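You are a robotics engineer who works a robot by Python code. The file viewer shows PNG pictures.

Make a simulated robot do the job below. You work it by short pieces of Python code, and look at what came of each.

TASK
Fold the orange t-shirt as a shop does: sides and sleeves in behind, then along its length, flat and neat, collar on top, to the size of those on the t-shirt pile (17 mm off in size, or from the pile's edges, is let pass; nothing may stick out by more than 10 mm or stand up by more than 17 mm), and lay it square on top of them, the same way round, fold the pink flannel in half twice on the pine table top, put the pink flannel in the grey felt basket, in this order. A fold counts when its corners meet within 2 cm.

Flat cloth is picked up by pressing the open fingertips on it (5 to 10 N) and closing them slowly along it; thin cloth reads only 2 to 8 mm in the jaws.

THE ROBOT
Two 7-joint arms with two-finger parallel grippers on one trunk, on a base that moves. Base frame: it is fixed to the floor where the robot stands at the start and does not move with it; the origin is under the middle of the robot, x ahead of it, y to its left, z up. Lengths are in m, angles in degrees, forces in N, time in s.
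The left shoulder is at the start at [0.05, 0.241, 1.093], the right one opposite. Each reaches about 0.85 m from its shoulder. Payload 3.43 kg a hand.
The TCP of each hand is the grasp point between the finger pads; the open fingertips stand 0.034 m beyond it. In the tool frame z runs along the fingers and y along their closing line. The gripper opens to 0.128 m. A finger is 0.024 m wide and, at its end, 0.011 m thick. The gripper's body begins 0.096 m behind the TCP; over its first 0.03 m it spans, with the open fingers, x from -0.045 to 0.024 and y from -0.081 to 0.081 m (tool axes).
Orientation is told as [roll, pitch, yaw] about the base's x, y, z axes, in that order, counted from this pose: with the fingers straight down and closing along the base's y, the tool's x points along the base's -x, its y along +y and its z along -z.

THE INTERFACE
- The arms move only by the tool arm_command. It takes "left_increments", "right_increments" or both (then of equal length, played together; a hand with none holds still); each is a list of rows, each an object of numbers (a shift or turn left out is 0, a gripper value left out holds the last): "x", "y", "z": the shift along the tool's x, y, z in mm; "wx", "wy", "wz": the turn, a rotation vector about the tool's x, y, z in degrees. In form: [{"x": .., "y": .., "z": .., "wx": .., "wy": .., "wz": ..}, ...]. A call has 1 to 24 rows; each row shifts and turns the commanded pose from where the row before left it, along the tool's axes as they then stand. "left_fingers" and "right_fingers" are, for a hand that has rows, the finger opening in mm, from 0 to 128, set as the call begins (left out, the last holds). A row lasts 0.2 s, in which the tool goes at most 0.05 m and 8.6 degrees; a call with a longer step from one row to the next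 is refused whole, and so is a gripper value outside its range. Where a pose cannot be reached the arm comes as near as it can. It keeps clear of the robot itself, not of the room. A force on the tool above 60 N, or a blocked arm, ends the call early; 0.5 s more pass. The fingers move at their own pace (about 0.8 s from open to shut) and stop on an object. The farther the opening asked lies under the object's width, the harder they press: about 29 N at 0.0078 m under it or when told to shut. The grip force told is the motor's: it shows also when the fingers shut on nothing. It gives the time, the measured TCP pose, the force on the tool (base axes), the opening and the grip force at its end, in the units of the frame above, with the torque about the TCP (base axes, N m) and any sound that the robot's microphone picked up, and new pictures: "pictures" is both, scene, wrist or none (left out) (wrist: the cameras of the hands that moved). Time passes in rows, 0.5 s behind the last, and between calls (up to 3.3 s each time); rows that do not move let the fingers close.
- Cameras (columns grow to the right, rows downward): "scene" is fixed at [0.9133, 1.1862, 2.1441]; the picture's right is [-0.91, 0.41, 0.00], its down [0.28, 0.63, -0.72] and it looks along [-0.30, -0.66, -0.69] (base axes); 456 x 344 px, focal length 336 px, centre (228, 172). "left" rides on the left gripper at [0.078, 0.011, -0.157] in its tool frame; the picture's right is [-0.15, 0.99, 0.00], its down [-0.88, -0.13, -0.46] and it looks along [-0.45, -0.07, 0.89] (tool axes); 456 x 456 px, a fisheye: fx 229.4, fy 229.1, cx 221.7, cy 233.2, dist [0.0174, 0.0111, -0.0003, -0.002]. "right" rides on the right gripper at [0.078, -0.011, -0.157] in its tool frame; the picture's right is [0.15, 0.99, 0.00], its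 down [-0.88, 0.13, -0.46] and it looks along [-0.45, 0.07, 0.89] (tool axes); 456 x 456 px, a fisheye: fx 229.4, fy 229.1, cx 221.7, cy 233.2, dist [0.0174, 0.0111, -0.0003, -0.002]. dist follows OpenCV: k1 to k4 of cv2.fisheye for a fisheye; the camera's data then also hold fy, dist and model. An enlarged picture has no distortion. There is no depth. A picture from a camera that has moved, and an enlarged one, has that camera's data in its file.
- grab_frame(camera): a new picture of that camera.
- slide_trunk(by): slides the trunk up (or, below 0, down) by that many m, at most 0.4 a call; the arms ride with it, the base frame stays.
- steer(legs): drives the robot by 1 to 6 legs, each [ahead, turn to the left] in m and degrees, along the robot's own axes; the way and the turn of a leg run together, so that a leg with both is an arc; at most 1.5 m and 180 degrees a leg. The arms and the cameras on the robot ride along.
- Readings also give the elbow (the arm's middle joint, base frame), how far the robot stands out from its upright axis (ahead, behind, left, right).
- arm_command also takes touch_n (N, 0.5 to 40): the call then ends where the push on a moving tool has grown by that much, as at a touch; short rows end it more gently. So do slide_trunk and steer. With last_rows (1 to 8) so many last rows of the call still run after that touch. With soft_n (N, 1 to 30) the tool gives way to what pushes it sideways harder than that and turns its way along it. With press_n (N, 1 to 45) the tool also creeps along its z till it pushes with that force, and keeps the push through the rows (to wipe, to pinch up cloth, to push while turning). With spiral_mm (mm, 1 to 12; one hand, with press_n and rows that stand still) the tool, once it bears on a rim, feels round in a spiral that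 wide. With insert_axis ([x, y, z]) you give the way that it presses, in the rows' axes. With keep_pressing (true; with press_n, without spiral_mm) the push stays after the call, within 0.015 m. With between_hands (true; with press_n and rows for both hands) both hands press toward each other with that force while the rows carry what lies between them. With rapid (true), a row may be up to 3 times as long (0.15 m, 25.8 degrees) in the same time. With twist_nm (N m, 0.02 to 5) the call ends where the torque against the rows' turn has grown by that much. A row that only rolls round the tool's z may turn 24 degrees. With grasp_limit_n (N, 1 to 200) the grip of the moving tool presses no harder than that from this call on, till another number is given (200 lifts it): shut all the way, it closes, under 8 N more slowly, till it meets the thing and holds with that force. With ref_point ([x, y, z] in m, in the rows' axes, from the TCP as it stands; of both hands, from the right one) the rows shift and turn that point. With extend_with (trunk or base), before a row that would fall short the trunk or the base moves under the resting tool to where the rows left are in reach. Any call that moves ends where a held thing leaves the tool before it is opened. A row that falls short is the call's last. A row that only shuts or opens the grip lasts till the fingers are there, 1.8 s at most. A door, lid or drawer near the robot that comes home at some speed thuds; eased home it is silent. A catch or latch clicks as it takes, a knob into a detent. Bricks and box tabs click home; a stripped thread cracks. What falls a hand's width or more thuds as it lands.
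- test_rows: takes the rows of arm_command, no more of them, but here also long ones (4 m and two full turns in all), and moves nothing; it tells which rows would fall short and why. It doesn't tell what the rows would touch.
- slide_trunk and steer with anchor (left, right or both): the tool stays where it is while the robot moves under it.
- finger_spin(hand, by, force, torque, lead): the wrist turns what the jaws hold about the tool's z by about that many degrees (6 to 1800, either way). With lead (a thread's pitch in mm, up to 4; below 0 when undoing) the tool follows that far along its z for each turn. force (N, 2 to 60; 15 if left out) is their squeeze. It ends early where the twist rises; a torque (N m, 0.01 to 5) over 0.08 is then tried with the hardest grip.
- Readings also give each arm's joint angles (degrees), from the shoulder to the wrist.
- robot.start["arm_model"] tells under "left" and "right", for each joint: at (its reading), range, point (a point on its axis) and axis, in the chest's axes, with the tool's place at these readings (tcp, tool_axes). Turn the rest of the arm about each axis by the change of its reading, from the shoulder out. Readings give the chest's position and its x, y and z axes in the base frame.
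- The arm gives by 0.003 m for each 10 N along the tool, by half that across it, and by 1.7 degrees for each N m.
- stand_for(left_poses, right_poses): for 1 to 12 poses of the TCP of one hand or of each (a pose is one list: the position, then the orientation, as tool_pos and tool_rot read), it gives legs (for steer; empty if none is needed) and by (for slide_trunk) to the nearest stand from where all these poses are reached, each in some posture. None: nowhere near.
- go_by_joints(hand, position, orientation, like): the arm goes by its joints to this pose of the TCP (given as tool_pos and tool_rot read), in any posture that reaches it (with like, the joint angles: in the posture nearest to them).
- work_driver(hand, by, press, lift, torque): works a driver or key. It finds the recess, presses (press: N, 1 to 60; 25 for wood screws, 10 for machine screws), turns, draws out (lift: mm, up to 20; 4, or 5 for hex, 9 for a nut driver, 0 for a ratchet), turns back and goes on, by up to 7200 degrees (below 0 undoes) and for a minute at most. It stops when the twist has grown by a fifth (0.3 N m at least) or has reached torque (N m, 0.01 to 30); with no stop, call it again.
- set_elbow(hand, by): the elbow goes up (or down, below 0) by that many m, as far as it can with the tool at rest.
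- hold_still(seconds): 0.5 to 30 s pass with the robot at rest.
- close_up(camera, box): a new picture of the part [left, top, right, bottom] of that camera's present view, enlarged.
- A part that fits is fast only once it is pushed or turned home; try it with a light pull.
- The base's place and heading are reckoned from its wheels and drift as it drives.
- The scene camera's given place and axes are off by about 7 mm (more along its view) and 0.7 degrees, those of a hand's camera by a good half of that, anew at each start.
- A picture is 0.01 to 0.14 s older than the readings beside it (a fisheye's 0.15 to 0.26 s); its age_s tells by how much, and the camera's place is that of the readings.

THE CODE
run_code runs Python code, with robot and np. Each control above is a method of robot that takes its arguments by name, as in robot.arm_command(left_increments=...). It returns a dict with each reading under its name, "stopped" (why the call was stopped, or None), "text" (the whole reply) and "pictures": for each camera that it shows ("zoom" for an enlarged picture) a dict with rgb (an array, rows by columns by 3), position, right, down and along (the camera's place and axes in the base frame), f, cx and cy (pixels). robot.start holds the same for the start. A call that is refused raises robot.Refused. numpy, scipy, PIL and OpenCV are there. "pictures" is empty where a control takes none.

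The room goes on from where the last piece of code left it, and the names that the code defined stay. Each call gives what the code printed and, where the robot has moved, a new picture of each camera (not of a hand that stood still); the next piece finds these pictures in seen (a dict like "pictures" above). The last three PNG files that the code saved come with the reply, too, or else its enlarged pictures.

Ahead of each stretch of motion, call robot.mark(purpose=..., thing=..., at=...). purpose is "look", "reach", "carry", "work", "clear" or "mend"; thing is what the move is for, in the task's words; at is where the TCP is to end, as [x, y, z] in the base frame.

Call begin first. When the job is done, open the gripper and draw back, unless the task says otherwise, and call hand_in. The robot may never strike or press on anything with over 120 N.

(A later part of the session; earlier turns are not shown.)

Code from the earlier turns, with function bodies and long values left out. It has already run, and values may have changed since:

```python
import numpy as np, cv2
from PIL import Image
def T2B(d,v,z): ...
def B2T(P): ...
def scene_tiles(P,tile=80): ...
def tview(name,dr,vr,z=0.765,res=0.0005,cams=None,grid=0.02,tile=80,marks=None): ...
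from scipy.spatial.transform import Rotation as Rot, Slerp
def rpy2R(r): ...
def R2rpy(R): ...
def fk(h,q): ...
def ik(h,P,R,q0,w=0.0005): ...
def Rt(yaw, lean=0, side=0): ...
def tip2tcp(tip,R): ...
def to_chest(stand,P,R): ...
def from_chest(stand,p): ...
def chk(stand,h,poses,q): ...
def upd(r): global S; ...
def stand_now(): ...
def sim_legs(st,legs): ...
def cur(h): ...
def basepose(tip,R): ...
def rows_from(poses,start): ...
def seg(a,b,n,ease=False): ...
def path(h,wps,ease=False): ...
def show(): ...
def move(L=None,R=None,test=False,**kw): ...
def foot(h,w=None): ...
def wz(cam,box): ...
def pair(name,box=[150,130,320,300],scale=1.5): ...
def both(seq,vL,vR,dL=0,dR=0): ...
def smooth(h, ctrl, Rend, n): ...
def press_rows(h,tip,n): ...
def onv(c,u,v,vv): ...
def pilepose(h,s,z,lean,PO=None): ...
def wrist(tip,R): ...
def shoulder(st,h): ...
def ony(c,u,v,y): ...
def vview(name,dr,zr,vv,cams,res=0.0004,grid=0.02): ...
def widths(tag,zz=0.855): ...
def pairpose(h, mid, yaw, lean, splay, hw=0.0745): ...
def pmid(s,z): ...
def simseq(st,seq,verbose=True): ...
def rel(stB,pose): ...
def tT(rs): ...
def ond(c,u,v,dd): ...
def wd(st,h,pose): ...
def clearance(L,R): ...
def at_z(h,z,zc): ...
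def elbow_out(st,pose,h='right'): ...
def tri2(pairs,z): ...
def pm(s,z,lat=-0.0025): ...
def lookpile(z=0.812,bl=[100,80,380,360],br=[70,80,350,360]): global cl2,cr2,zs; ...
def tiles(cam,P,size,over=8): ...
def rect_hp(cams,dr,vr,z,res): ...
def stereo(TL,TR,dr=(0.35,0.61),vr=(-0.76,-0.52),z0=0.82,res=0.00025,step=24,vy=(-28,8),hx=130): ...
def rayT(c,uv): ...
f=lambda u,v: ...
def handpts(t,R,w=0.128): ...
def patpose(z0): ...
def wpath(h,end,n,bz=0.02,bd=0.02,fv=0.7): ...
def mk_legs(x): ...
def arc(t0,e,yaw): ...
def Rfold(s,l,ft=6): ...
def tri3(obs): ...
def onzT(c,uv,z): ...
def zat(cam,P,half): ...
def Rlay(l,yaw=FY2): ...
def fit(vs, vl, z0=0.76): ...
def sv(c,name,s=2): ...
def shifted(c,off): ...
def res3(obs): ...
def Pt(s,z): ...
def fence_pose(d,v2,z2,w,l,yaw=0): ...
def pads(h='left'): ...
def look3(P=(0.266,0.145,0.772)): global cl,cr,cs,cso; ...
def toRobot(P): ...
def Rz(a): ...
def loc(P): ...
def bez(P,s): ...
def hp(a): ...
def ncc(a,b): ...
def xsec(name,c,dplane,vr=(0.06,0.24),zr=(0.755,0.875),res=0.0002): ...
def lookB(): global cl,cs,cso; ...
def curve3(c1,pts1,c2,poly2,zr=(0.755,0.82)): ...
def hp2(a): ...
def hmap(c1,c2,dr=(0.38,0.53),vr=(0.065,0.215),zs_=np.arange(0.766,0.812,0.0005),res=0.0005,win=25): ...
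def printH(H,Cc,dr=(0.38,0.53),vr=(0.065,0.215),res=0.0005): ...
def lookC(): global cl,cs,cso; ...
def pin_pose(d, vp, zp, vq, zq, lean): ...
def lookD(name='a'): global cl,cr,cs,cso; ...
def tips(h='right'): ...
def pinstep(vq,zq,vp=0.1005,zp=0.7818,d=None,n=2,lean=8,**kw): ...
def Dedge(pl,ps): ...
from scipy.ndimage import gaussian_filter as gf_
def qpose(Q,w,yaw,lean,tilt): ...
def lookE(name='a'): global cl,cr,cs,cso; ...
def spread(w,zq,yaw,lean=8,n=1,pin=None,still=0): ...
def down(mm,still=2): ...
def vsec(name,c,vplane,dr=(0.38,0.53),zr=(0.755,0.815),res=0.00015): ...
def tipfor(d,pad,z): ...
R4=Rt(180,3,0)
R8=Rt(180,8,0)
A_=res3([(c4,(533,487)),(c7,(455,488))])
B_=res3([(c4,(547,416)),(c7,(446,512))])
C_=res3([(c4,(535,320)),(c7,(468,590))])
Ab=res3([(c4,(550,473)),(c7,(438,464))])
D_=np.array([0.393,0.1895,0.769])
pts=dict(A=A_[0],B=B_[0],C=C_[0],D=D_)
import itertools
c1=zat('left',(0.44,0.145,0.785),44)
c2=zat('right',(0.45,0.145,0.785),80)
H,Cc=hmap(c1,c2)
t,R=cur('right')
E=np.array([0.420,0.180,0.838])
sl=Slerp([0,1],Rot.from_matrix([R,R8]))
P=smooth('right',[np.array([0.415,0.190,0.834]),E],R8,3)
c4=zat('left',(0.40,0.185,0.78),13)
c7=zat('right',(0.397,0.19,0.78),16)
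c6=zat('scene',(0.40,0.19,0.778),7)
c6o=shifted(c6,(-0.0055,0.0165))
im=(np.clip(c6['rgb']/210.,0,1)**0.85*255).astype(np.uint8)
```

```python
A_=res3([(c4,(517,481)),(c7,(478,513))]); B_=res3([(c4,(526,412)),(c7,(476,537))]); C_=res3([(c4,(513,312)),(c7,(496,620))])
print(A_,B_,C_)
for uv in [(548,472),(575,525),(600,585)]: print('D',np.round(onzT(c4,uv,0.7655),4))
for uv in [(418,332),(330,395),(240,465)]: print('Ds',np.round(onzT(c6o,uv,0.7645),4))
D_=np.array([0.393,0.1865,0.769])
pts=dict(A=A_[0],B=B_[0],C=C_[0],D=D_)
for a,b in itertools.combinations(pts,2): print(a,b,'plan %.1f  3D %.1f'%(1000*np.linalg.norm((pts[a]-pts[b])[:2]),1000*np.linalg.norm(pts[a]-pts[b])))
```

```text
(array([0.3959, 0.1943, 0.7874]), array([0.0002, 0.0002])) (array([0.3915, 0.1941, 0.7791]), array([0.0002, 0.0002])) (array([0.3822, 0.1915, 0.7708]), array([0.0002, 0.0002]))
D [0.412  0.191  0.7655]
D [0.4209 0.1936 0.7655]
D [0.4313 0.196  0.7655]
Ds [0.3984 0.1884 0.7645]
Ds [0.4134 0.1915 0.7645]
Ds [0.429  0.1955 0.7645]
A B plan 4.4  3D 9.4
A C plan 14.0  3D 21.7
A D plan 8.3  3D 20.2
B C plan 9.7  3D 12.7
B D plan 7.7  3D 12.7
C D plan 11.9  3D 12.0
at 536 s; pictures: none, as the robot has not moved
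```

```python
Wn=0.108
def qp(d,v,z): return qpose((d,v,z),Wn,0,4,-4)
robot.mark(purpose='mend',thing='pink flannel',at=basepose(*qp(0.394,0.188,0.782))[0])
P=path('right',[(*qp(0.406,0.2045,0.828),3),(*qp(0.402,0.2040,0.795),3),(*qp(0.402,0.2035,0.7830),2)],)
print(clearance([cur('left')]*2,[P[2],P[-1]]),wd(stand_now(),'right',P[-1]))
move(R=P,right_fingers=Wn*1000); tips()
P=path('right',[(*qp(0.402,0.1975,0.7828),2),(*qp(0.394,0.1880,0.7822),4)])
move(R=P); tips()
lookD()
c4=zat('left',(0.40,0.185,0.78),13); sv(c4,'a_l')
```

```text
[0.056, 0.047] 0.5653553509288971
["right joints allow a turn about the tool's z of: [300.0, -50.0]", 'stops so far: 1']
left tip [0.2622 0.2504 0.955 ] rpy [-17.5 -15.2   5. ] w 0.1096 gf 0.1 F [-0.8, -0.9, 0.8] q [86.0, 0.4, -81.5, 62.1, 89.7, -73.7, 29.0] elb [-0.088  0.443  1.177]
right tip [0.4012 0.1502 0.7859] rpy [   3.9    3.9 -179.9] w 0.1084 gf 0.0 F [-0.1, 0.1, 0.5] q [71.4, 28.2, -80.6, 52.6, 71.3, -81.8, -121.0] elb [ 0.211 -0.071  1.109]
stand [-0.262  0.058 33.9    1.196] clock 538.4
pads [0.4011 0.0962 0.7895] [0.4014 0.2043 0.7822]
["right joints allow a turn about the tool's z of: [300.0, -50.0]", 'stops so far: 1']
left tip [0.2621 0.2504 0.955 ] rpy [-17.5 -15.2   5. ] w 0.1096 gf 0.0 F [-0.8, -0.9, 0.8] q [86.0, 0.4, -81.5, 62.1, 89.7, -73.7, 28.9] elb [-0.088  0.443  1.177]
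right tip [0.3943 0.1339 0.7868] rpy [   3.9    4.  -179.9] w 0.1084 gf 0.0 F [-0.6, 0.0, 0.8] q [70.5, 32.5, -80.4, 59.3, 71.0, -82.2, -118.7] elb [ 0.213 -0.095  1.108]
stand [-0.262  0.058 33.9    1.196] clock 540.0
pads [0.3941 0.0798 0.7904] [0.3944 0.1879 0.7831]
at 540 s; pictures: scene, right, a_s.png, a_r.png, a_l.png
```

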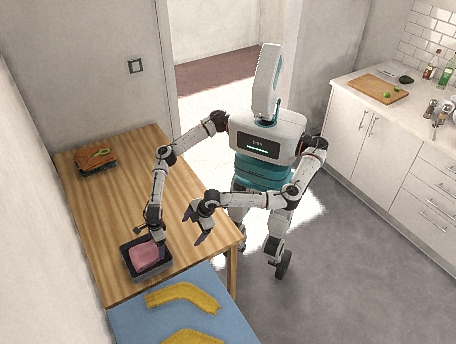

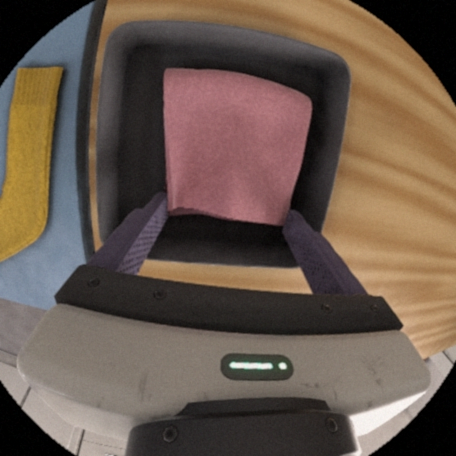

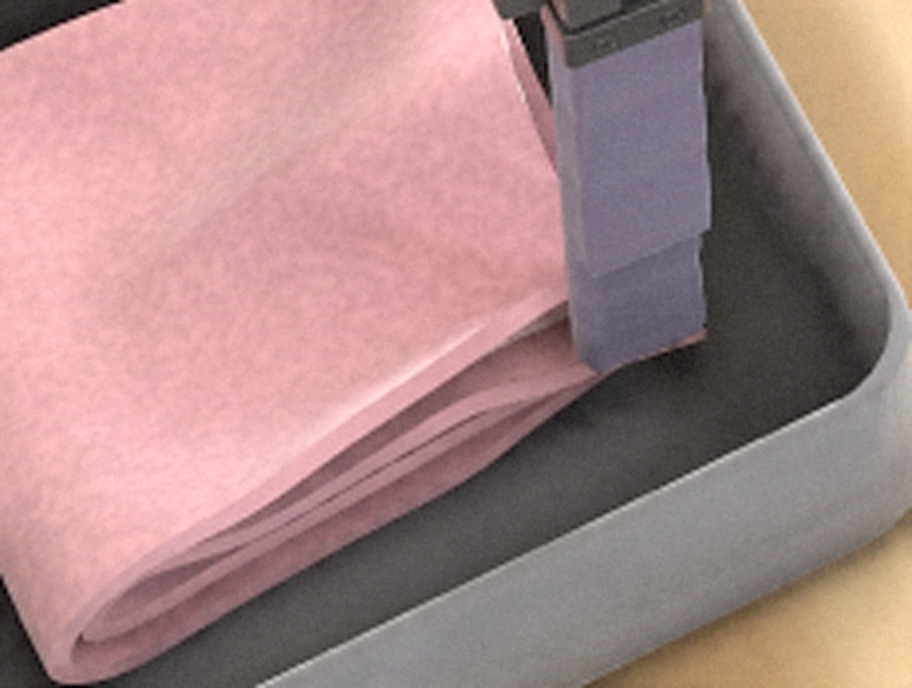

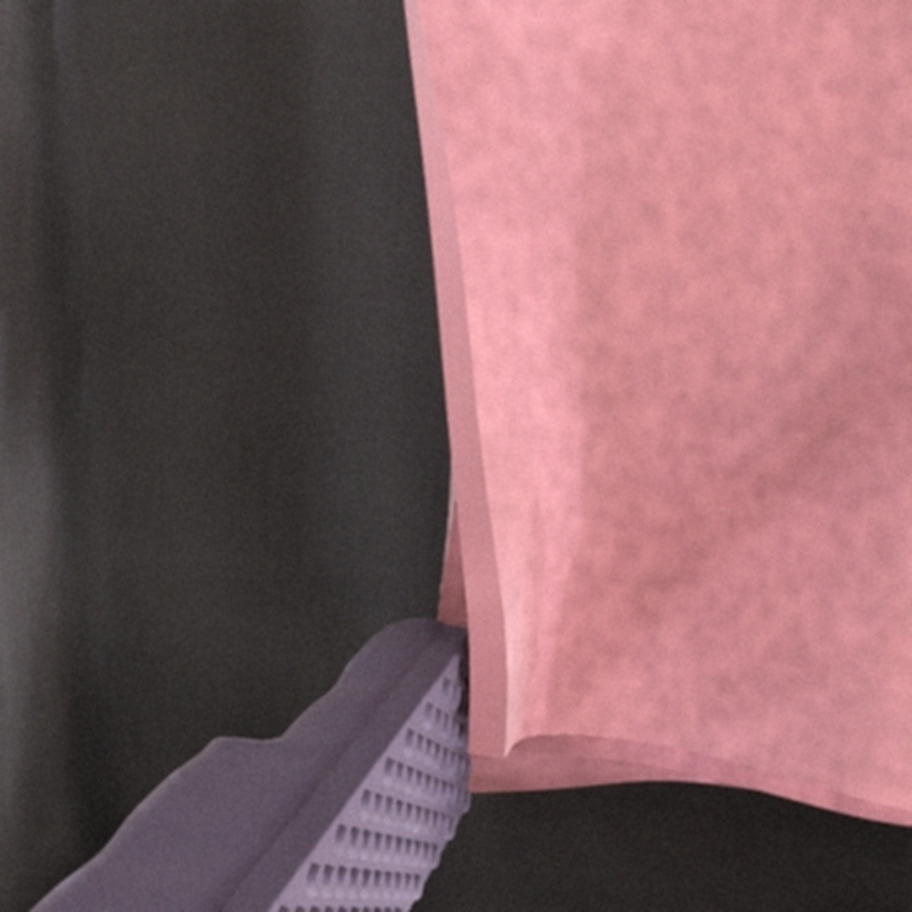

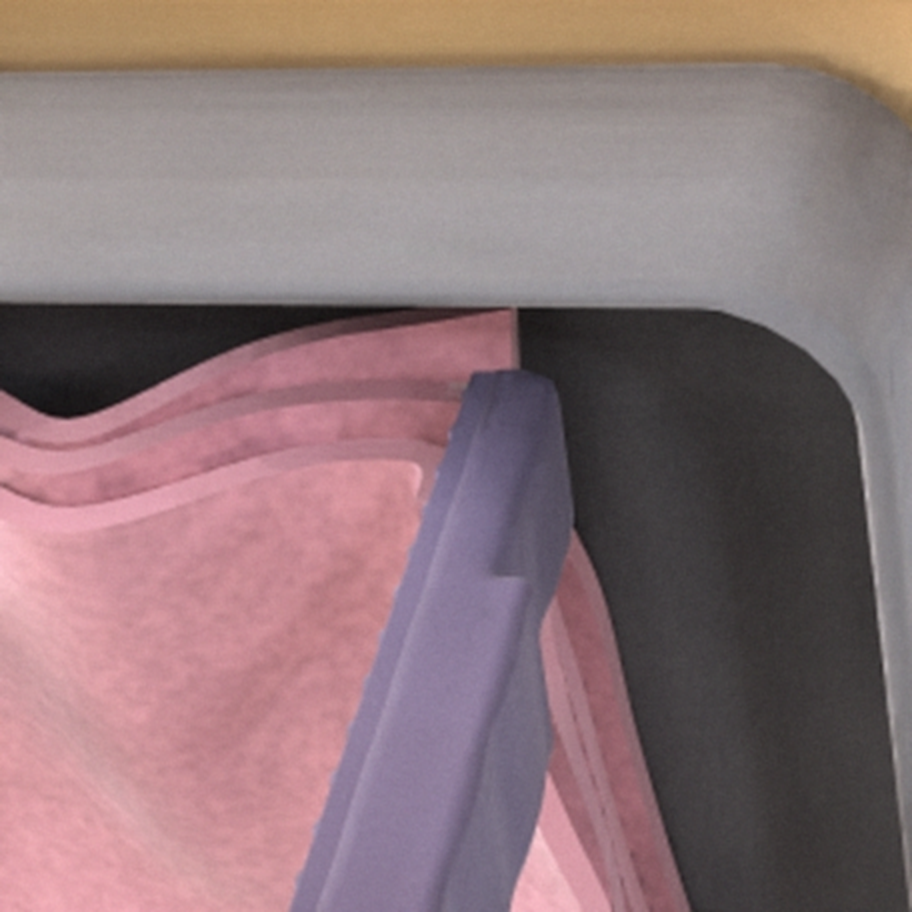

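```python
Rp=Rt(180,4,0); TP=np.array([0.4075,0.1830,0.7868])
robot.mark(purpose='mend',thing='pink flannel',at=basepose(TP,Rp)[0])
P=path('right',[(*qp(0.398,0.197,0.7822),2),(*qp(0.402,0.2045,0.7835),1),(*qp(0.404,0.2065,0.797),1),(*qp(0.405,0.2065,0.818),2)])
move(R=P)
P=smooth('right',[(0.406,0.158,0.828),(0.4075,0.183,0.828),(0.4075,0.183,0.806)],Rp,5)
move(R=P,right_fingers=28); tips()
lookD()
c4=zat('left',(0.40,0.185,0.78),13); sv(c4,'a_l')
```

```text
["right joints allow a turn about the tool's z of: [300.0, -50.0]", 'stops so far: 1']
left tip [0.2622 0.2504 0.9549] rpy [-17.5 -15.2   5. ] w 0.1096 gf 0.0 F [-0.8, -0.9, 0.8] q [85.9, 0.4, -81.5, 62.1, 89.7, -73.6, 28.9] elb [-0.088  0.443  1.177]
right tip [0.4052 0.1525 0.8214] rpy [   4.     3.8 -179.4] w 0.1084 gf 0.1 F [-0.4, 0.3, -0.1] q [75.2, 29.1, -81.3, 54.1, 73.3, -85.0, -121.2] elb [ 0.216 -0.073  1.128]
stand [-0.262  0.058 33.9    1.196] clock 541.7
["right joints allow a turn about the tool's z of: [300.0, -50.0]", 'stops so far: 1']
left tip [0.2622 0.2505 0.955 ] rpy [-17.5 -15.2   5. ] w 0.1096 gf 0.1 F [0.1, -1.0, 0.4] q [85.9, 0.4, -81.5, 62.1, 89.7, -73.7, 28.9] elb [-0.088  0.443  1.177]
right tip [0.4075 0.1833 0.8062] rpy [  0.2   4.2 179.8] w 0.0284 gf 0.0 F [-0.8, 0.2, 2.0] q [73.7, 25.3, -79.8, 49.0, 73.1, -80.6, -122.1] elb [ 0.21  -0.054  1.119]
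stand [-0.262  0.058 33.9    1.196] clock 543.0
pads [0.4074 0.1691 0.8062] [0.4075 0.1975 0.8061]
at 543 s; pictures: scene, right, a_s.png, a_r.png, a_l.png
```

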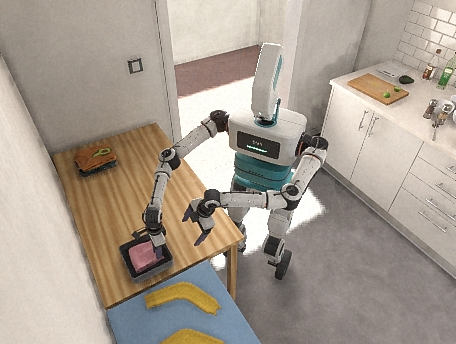

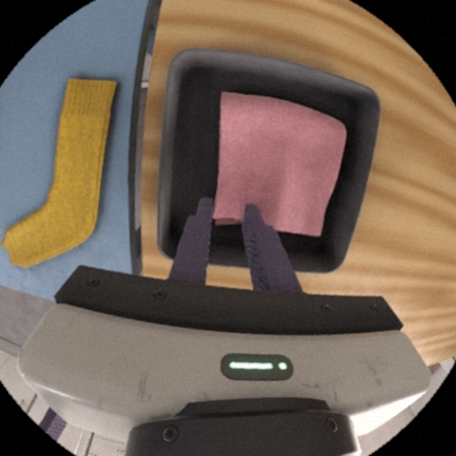

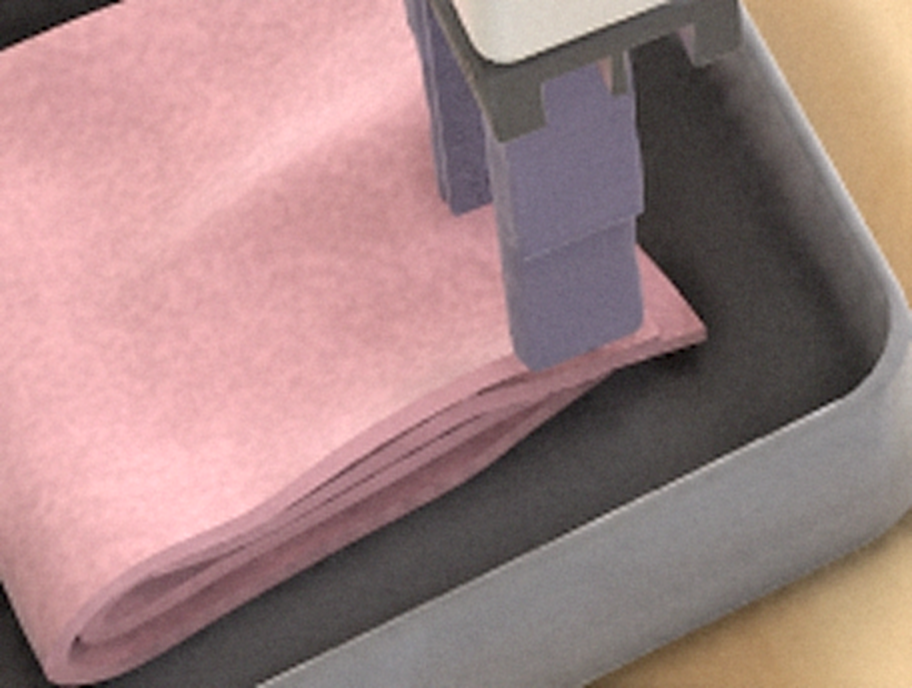

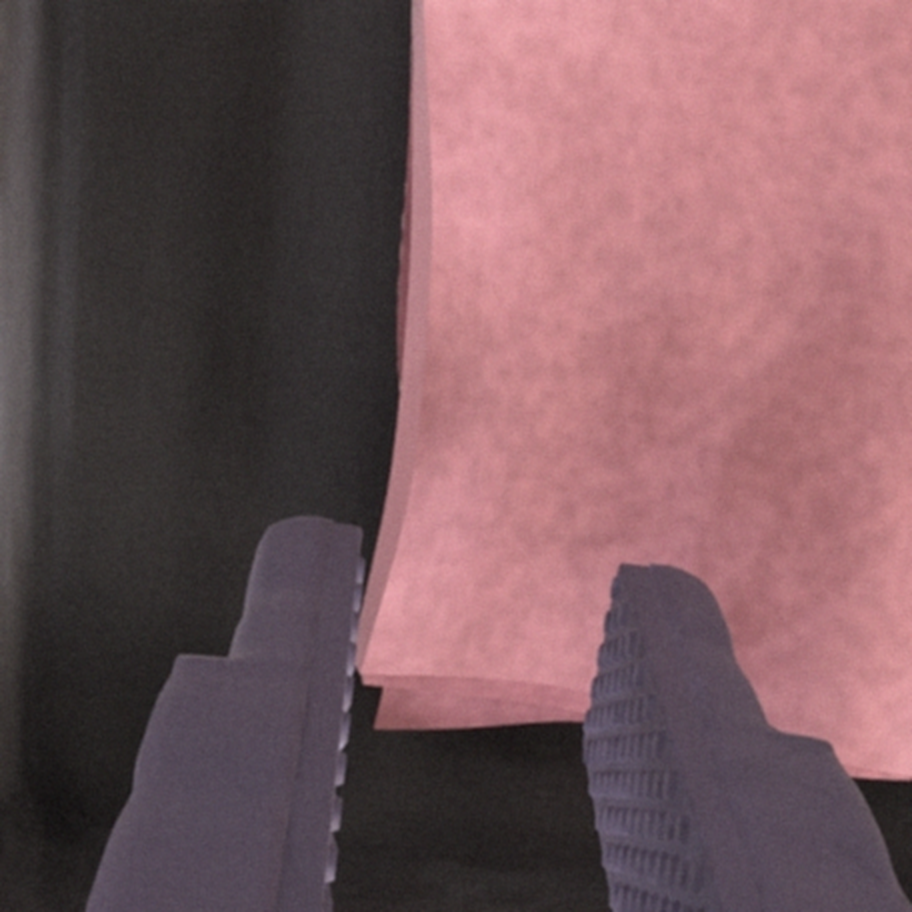

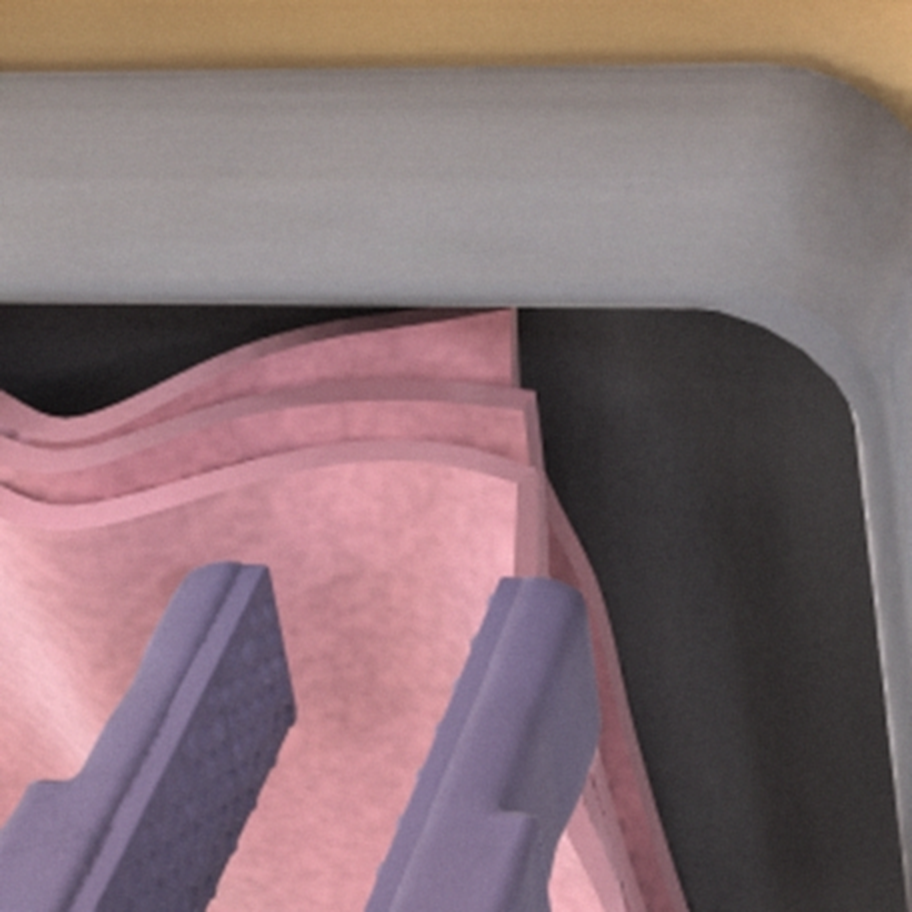

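```python
Rn=Rt(180,3,-4)
a=np.array([0.4055,0.1868,0.795]); b=np.array([0.4055,0.1868,0.7840])
move(R=path('right',[(a,Rn,2),(b,Rn,3)])); tips()
P=path('right',[(b+[0,-0.002,0.0004],Rn,2),(np.array([0.4055,0.1825,0.7860]),Rt(180,3,-2),3)]); P+=[P[-1]]*3
move(R=P,right_fingers=0,grasp_limit_n=12); tips()
lookD()
c4=zat('left',(0.40,0.185,0.78),13); sv(c4,'a_l')
```

```text
["right joints allow a turn about the tool's z of: [300.0, -40.0]", 'stops so far: 1']
left tip [0.2622 0.2504 0.955 ] rpy [-17.5 -15.2   5. ] w 0.1096 gf 0.1 F [0.0, -1.0, 0.5] q [85.9, 0.4, -81.5, 62.1, 89.7, -73.6, 28.9] elb [-0.088  0.443  1.177]
right tip [0.405  0.187  0.7838] rpy [   3.9    2.9 -179.9] w 0.0284 gf 0.1 F [-0.5, 0.3, 0.8] q [73.1, 18.1, -80.8, 37.2, 72.5, -80.9, -126.2] elb [ 0.198 -0.017  1.112]
stand [-0.262  0.058 33.9    1.196] clock 544.4
pads [0.405  0.1728 0.7848] [0.405  0.2011 0.7829]
["right joints allow a turn about the tool's z of: [300.0, -40.0]", 'stops so far: 1']
left tip [0.2621 0.2504 0.955 ] rpy [-17.5 -15.2   5. ] w 0.1096 gf 0.1 F [-0.5, -0.8, 1.0] q [85.9, 0.4, -81.5, 62.1, 89.7, -73.6, 28.9] elb [-0.088  0.443  1.177]
right tip [0.4057 0.1827 0.7861] rpy [   2.1    3.  -179.7] w 0.0029 gf 11.6 F [-0.4, -0.1, 1.0] q [72.5, 21.5, -79.9, 42.1, 72.8, -80.2, -125.4] elb [ 0.204 -0.035  1.111]
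stand [-0.262  0.058 33.9    1.196] clock 546.8
pads [0.4057 0.1813 0.7861] [0.4057 0.1842 0.786 ]
at 547 s; pictures: scene, right, a_s.png, a_r.png, a_l.png
```

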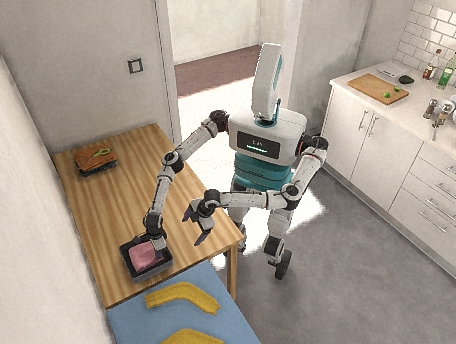

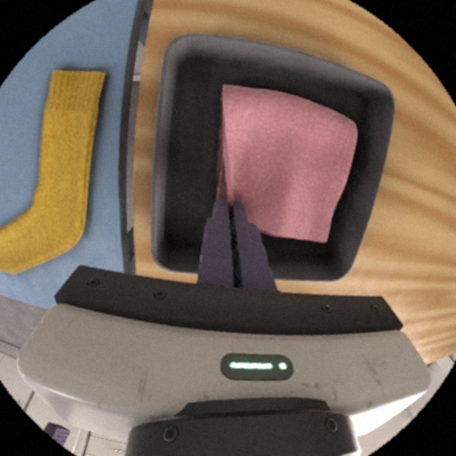

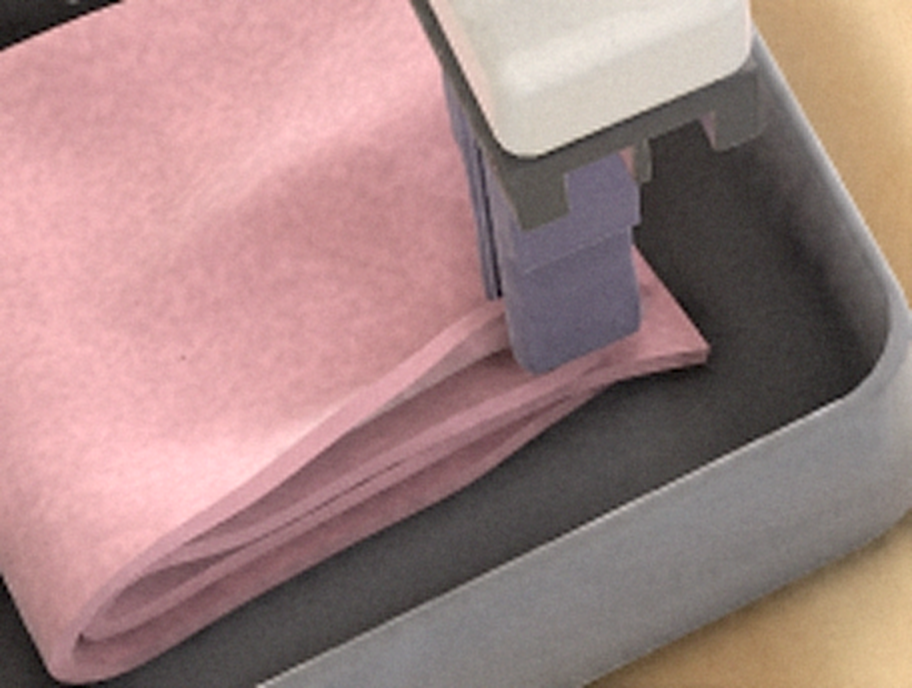

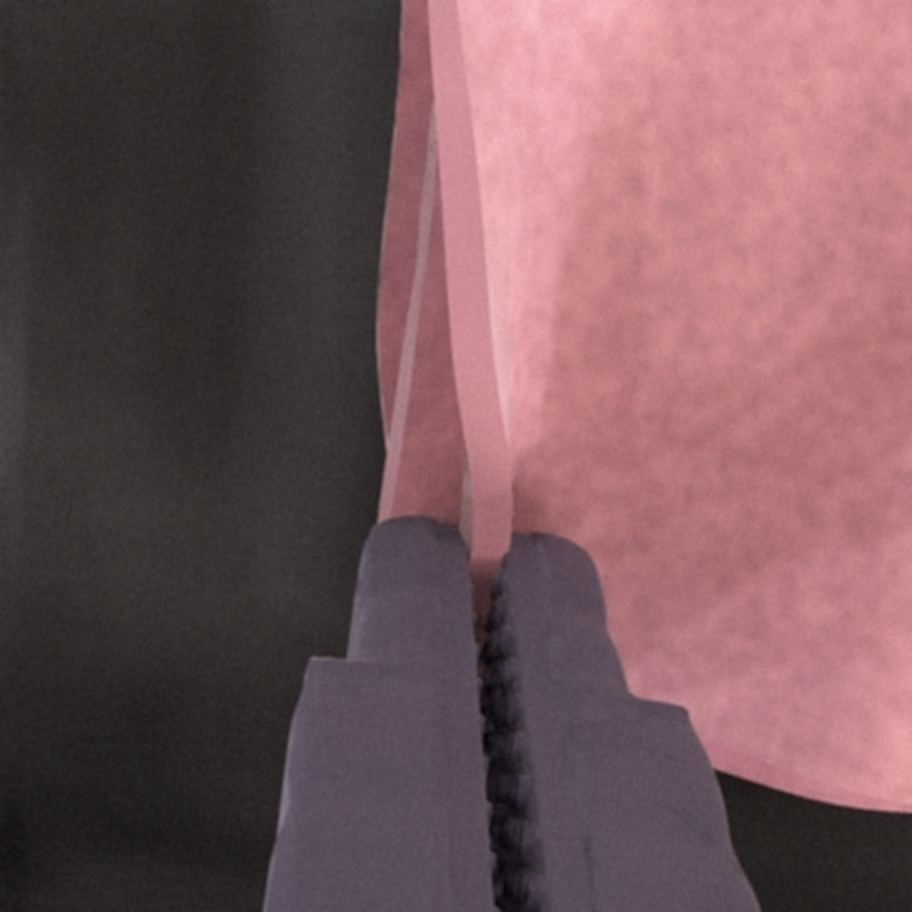

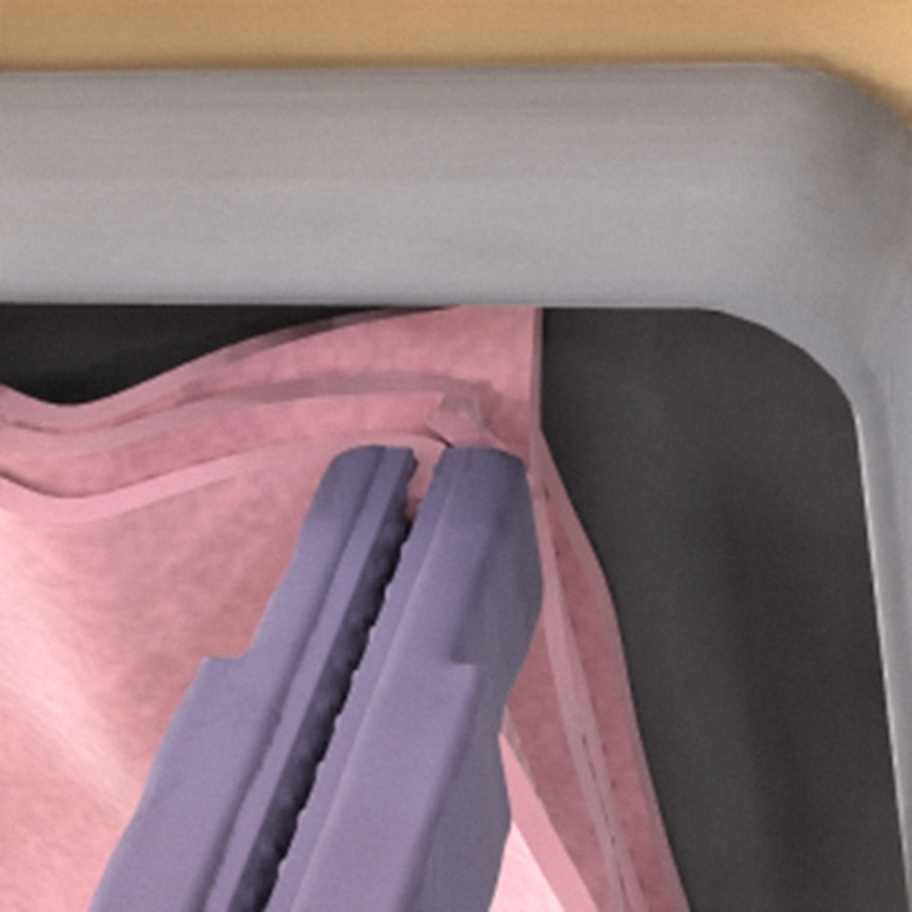

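```python
c4=zat('left',(0.393,0.187,0.782),7); g=c4['rgb'].astype(float); g=np.clip(g+1.2*(g-gf_(g,(10,10,0))),0,255).astype(np.uint8); Image.fromarray(g).resize((912,912),Image.LANCZOS).save('b_l.png')
acc=[]
for i in range(4):
    c6=zat('scene',(0.397,0.19,0.778),5); acc.append(c6['rgb'].astype(float))
im=(np.clip(np.mean(acc,0)/210.,0,1)**0.85*255).astype(np.uint8); Image.fromarray(im).resize((912,688),Image.LANCZOS).save('b_s.png')
```

```text
at 547 s; pictures: b_l.png, b_s.png
```

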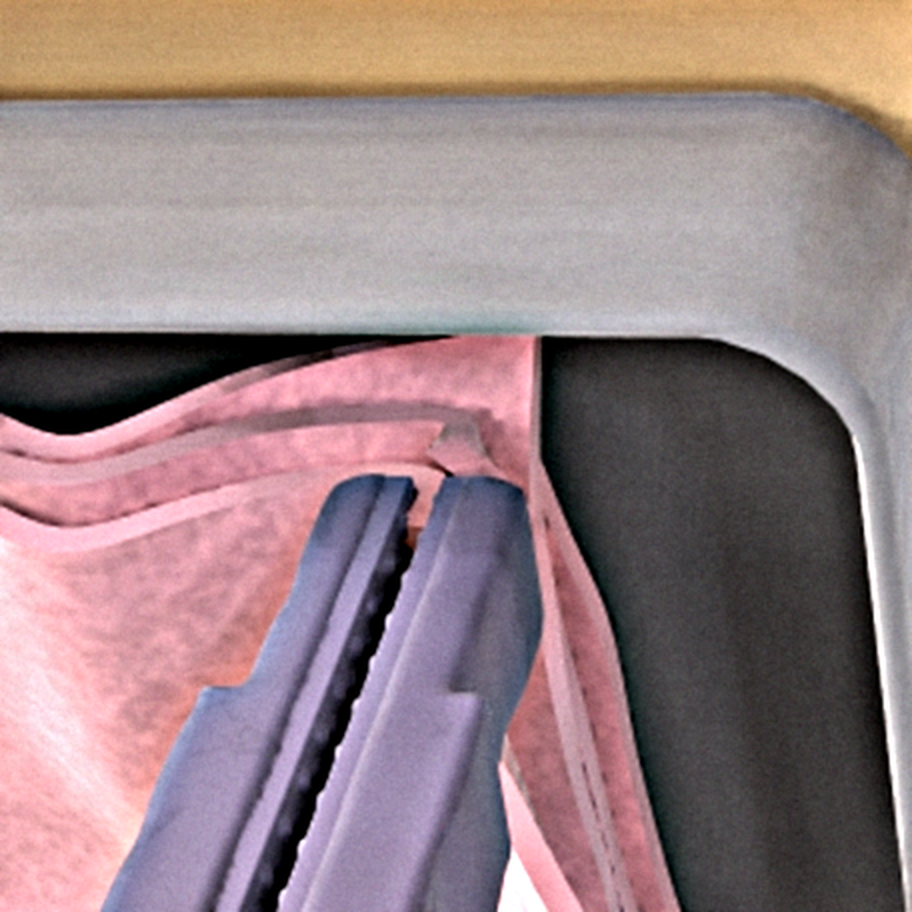

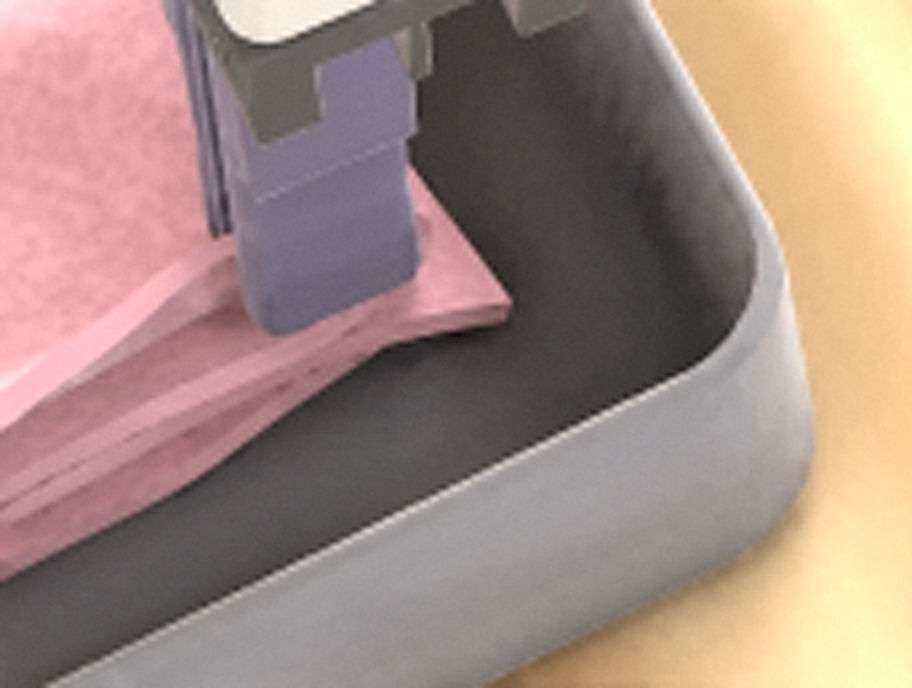

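```python
t,R=cur('right')
P=path('right',[(t+[0,0.003,0.005],R,2),(t+[0,0.002,0.015],R,2)])
move(R=P); tips()
c4=zat('left',(0.40,0.185,0.78),13); sv(c4,'b_l')
c6=zat('scene',(0.40,0.19,0.778),7); c6o=shifted(c6,(-0.0055,0.0165)); im=(np.clip(c6['rgb']/210.,0,1)**0.85*255).astype(np.uint8); Image.fromarray(im).resize((912,688),Image.LANCZOS).save('b_s.png')
```

```text
["right joints allow a turn about the tool's z of: [300.0, -40.0]", 'stops so far: 1']
left tip [0.2622 0.2504 0.955 ] rpy [-17.5 -15.2   5. ] w 0.1096 gf 0.1 F [-0.4, -0.7, 1.0] q [85.9, 0.4, -81.5, 62.1, 89.7, -73.7, 28.9] elb [-0.088  0.443  1.177]
right tip [0.4058 0.1843 0.8008] rpy [   2.1    3.  -179.7] w 0.0029 gf 12.3 F [-1.0, -0.9, 1.2] q [73.6, 22.1, -79.4, 43.5, 72.8, -82.0, -124.8] elb [ 0.206 -0.038  1.117]
stand [-0.262  0.058 33.9    1.196] clock 548.2
pads [0.4058 0.1829 0.8008] [0.4058 0.1858 0.8007]
at 548 s; pictures: scene, right, b_l.png, b_s.png
```

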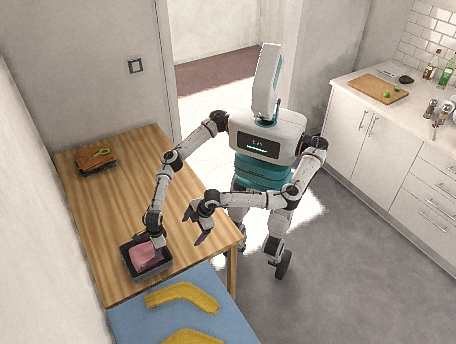

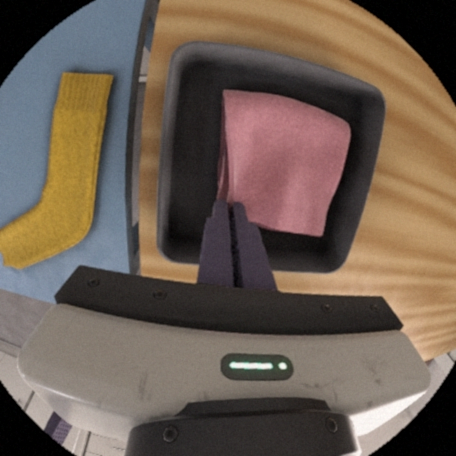

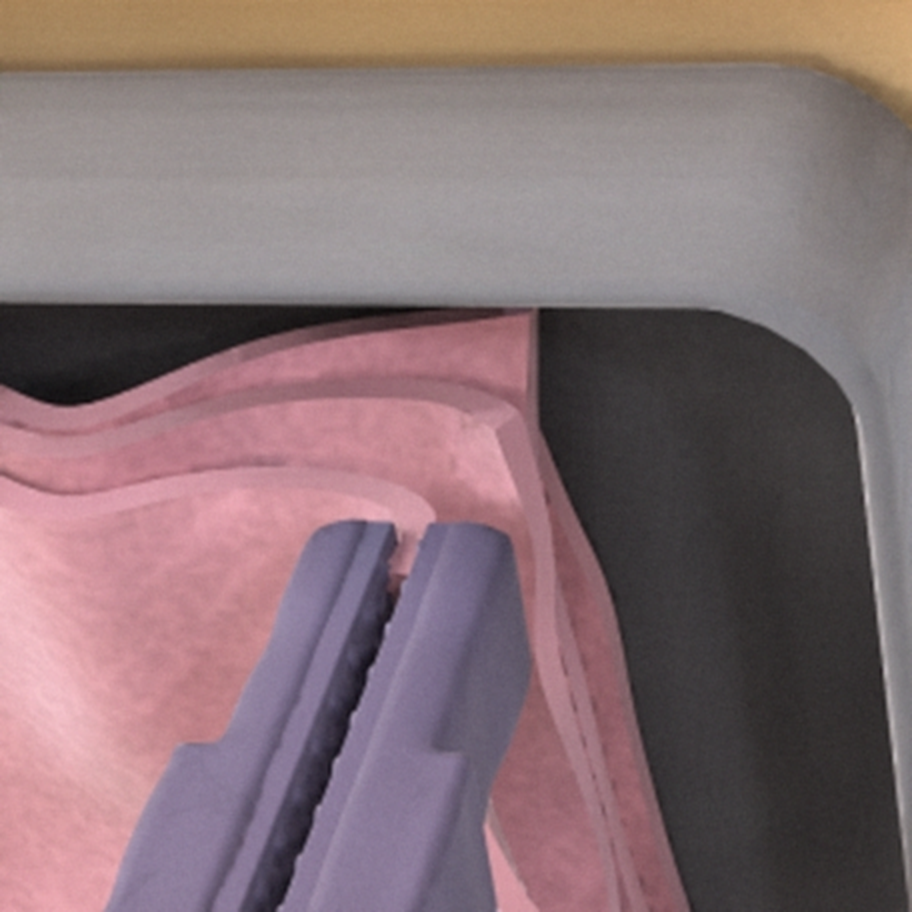

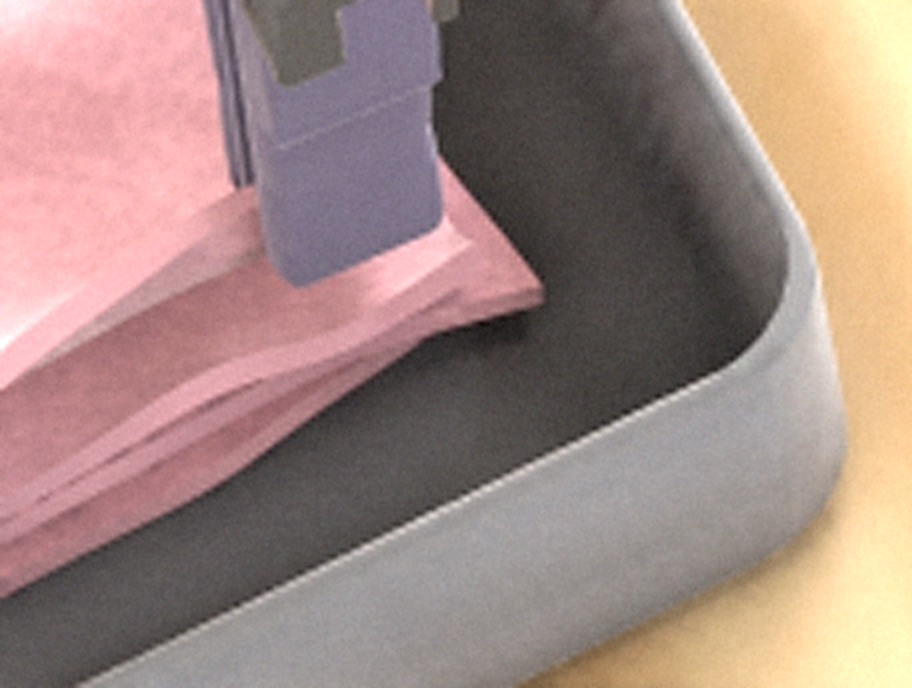

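```python
t,R=cur('right'); E=np.array([0.3982,0.1785,0.7880]); Rp=Rt(180,3,0)
robot.mark(purpose='mend',thing='pink flannel',at=basepose(E,Rp)[0])
P=smooth('right',[np.array([0.3975,0.1775,0.800]),E],Rp,5)
move(R=P); tips()
t,R=cur('right')
P=path('right',[(t+[0,0.002,0],R,1),(t+[0,0.0065,0.001],R,2),(t+[0.001,0.009,0.020],R,3)])
move(R=P,right_fingers=26,grasp_limit_n=200); tips()
c4=zat('left',(0.40,0.185,0.78),13); sv(c4,'b_l')
c7=zat('right',(0.397,0.19,0.78),22); sv(c7,'b_r')
c6=zat('scene',(0.40,0.19,0.778),7); c6o=shifted(c6,(-0.0055,0.0165)); im=(np.clip(c6['rgb']/210.,0,1)**0.85*255).astype(np.uint8); Image.fromarray(im).resize((912,688),Image.LANCZOS).save('b_s.png')
```

```text
["right joints allow a turn about the tool's z of: [300.0, -50.0]", 'stops so far: 1']
left tip [0.2622 0.2504 0.955 ] rpy [-17.5 -15.2   5. ] w 0.1096 gf 0.0 F [-0.4, -0.8, 1.0] q [85.9, 0.4, -81.5, 62.1, 89.7, -73.6, 28.9] elb [-0.088  0.443  1.177]
right tip [0.3981 0.1784 0.7881] rpy [-1.000e-01  3.200e+00 -1.798e+02] w 0.0029 gf 12.4 F [-1.5, 0.1, 0.0] q [71.2, 26.3, -78.7, 50.5, 72.5, -79.7, -122.1] elb [ 0.209 -0.062  1.107]
stand [-0.262  0.058 33.9    1.196] clock 549.5
pads [0.3981 0.177  0.7881] [0.3981 0.1799 0.7881]
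["right joints allow a turn about the tool's z of: [300.0, -50.0]", 'stops so far: 1']
left tip [0.2621 0.2504 0.955 ] rpy [-17.5 -15.2   5. ] w 0.1096 gf 0.0 F [-0.5, -0.7, 1.1] q [85.9, 0.4, -81.5, 62.1, 89.7, -73.7, 28.9] elb [-0.088  0.443  1.177]
right tip [0.3991 0.1879 0.8084] rpy [-1.000e-01  3.200e+00 -1.798e+02] w 0.0259 gf 0.0 F [-0.8, -0.7, 1.5] q [73.1, 25.2, -78.0, 49.9, 72.7, -81.8, -122.0] elb [ 0.21  -0.054  1.116]
stand [-0.262  0.058 33.9    1.196] clock 550.9
pads [0.3992 0.1749 0.8083] [0.3991 0.2008 0.8084]
at 551 s; pictures: scene, right, b_l.png, b_r.png, b_s.png
```

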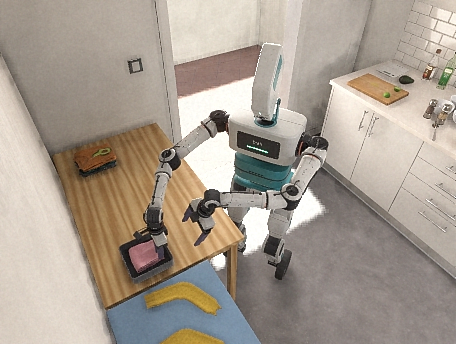

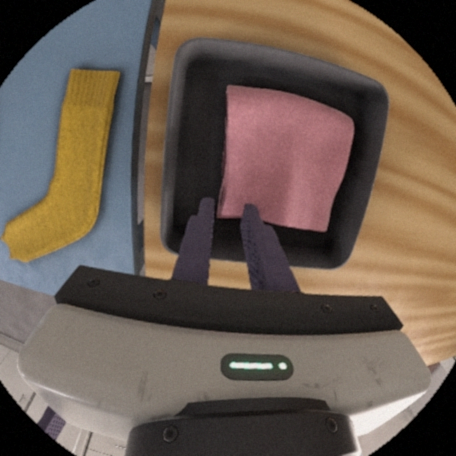

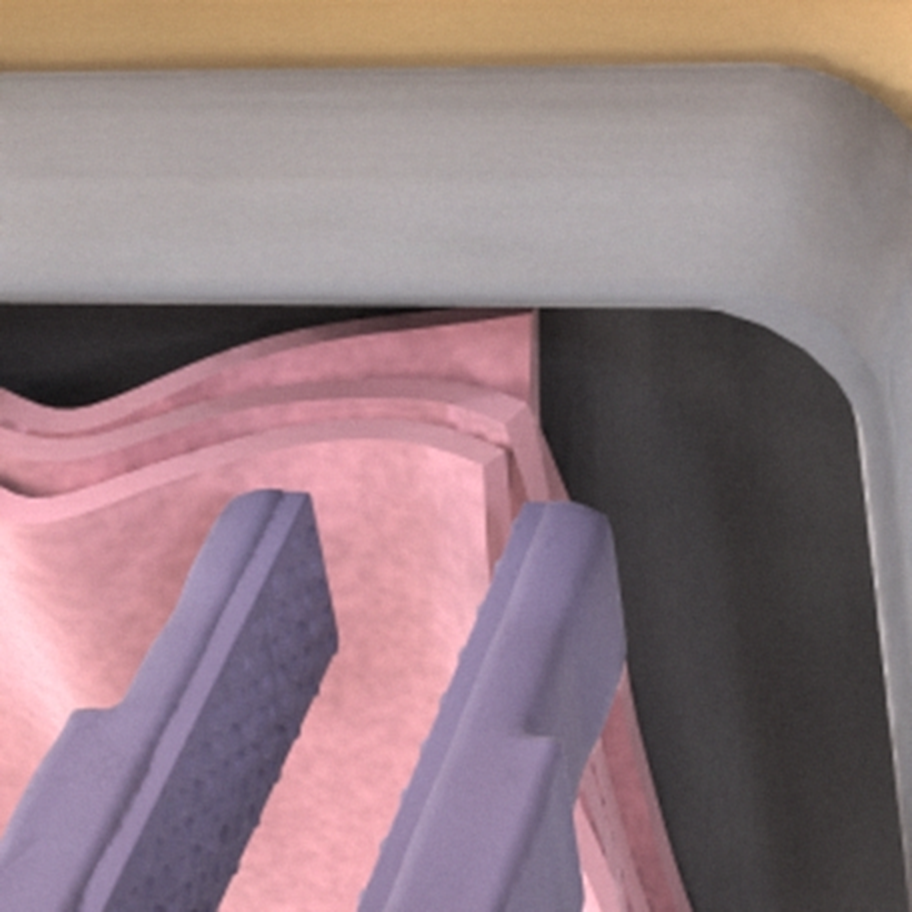

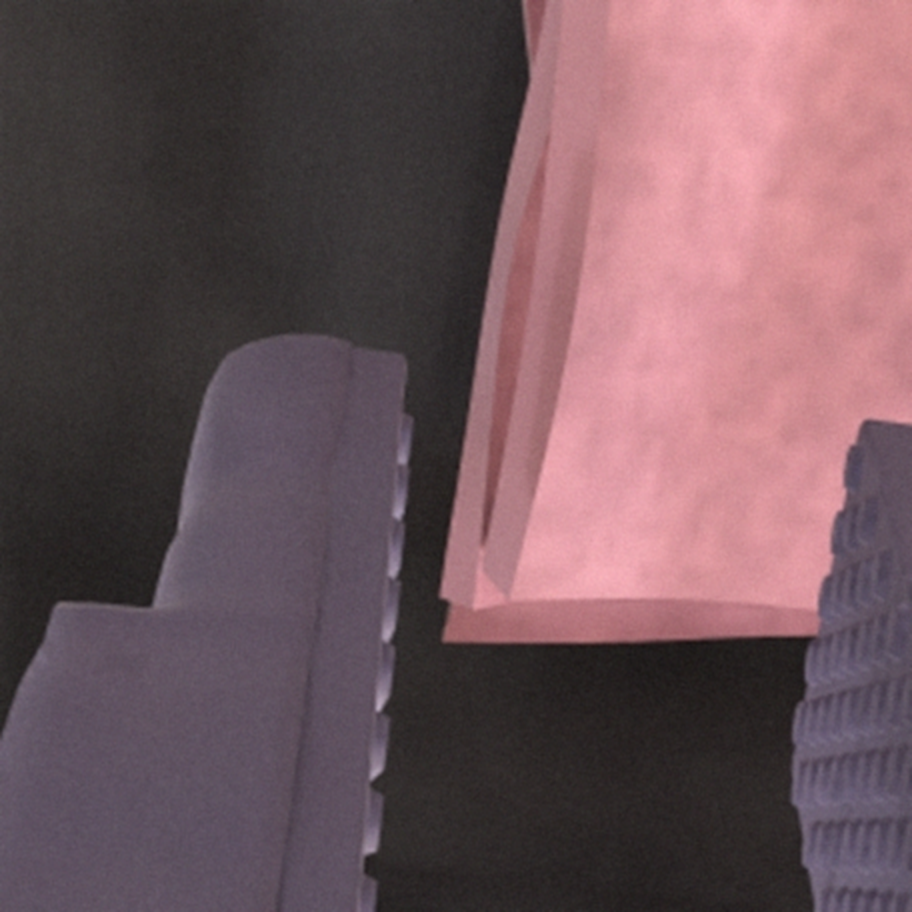

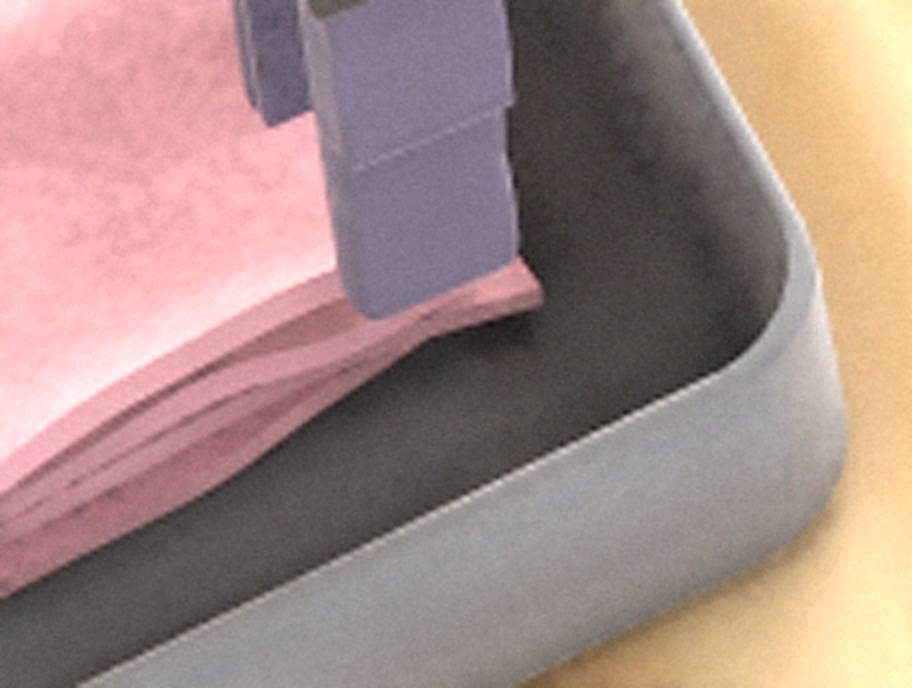

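```python
A_=res3([(c4,(484,465)),(c7,(512,598))]); B_=res3([(c4,(508,424)),(c7,(472,610))]); C_=res3([(c4,(531,316)),(c7,(443,640))])
print(A_,B_,C_)
for uv in [(542,428),(555,465),(570,500)]: print('D',np.round(onzT(c4,uv,0.7655),4))
for uv in [(428,337),(330,398),(240,465)]: print('Ds',np.round(onzT(c6o,uv,0.7645),4))
D_=np.array([0.3925,0.1885,0.769])
pts=dict(A=A_[0],B=B_[0],C=C_[0],D=D_)
for a,b in itertools.combinations(pts,2): print(a,b,'plan %.1f  3D %.1f'%(1000*np.linalg.norm((pts[a]-pts[b])[:2]),1000*np.linalg.norm(pts[a]-pts[b])))
for uv in [(512,598),(550,430),(585,250),(605,80)]: print(np.round(onzT(c7,uv,0.789),4))
```

```text
(array([0.3914, 0.1915, 0.7902]), array([0.0005, 0.0005])) (array([0.3885, 0.1938, 0.7855]), array([0.0005, 0.0005])) (array([0.3814, 0.1947, 0.7727]), array([0.0006, 0.0006]))
D [0.4046 0.1909 0.7655]
D [0.4107 0.192  0.7655]
D [0.4166 0.1933 0.7655]
Ds [0.3975 0.19   0.7645]
Ds [0.4136 0.192  0.7645]
Ds [0.429  0.1955 0.7645]
A B plan 3.7  3D 6.0
A C plan 10.5  3D 20.4
A D plan 3.2  3D 21.4
B C plan 7.2  3D 14.7
B D plan 6.6  3D 17.8
C D plan 12.7  3D 13.2
[0.3911 0.1919 0.789 ]
[0.403  0.1911 0.789 ]
[0.415  0.1907 0.789 ]
[0.4259 0.1912 0.789 ]
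at 551 s; pictures: none, as the robot has not moved
```

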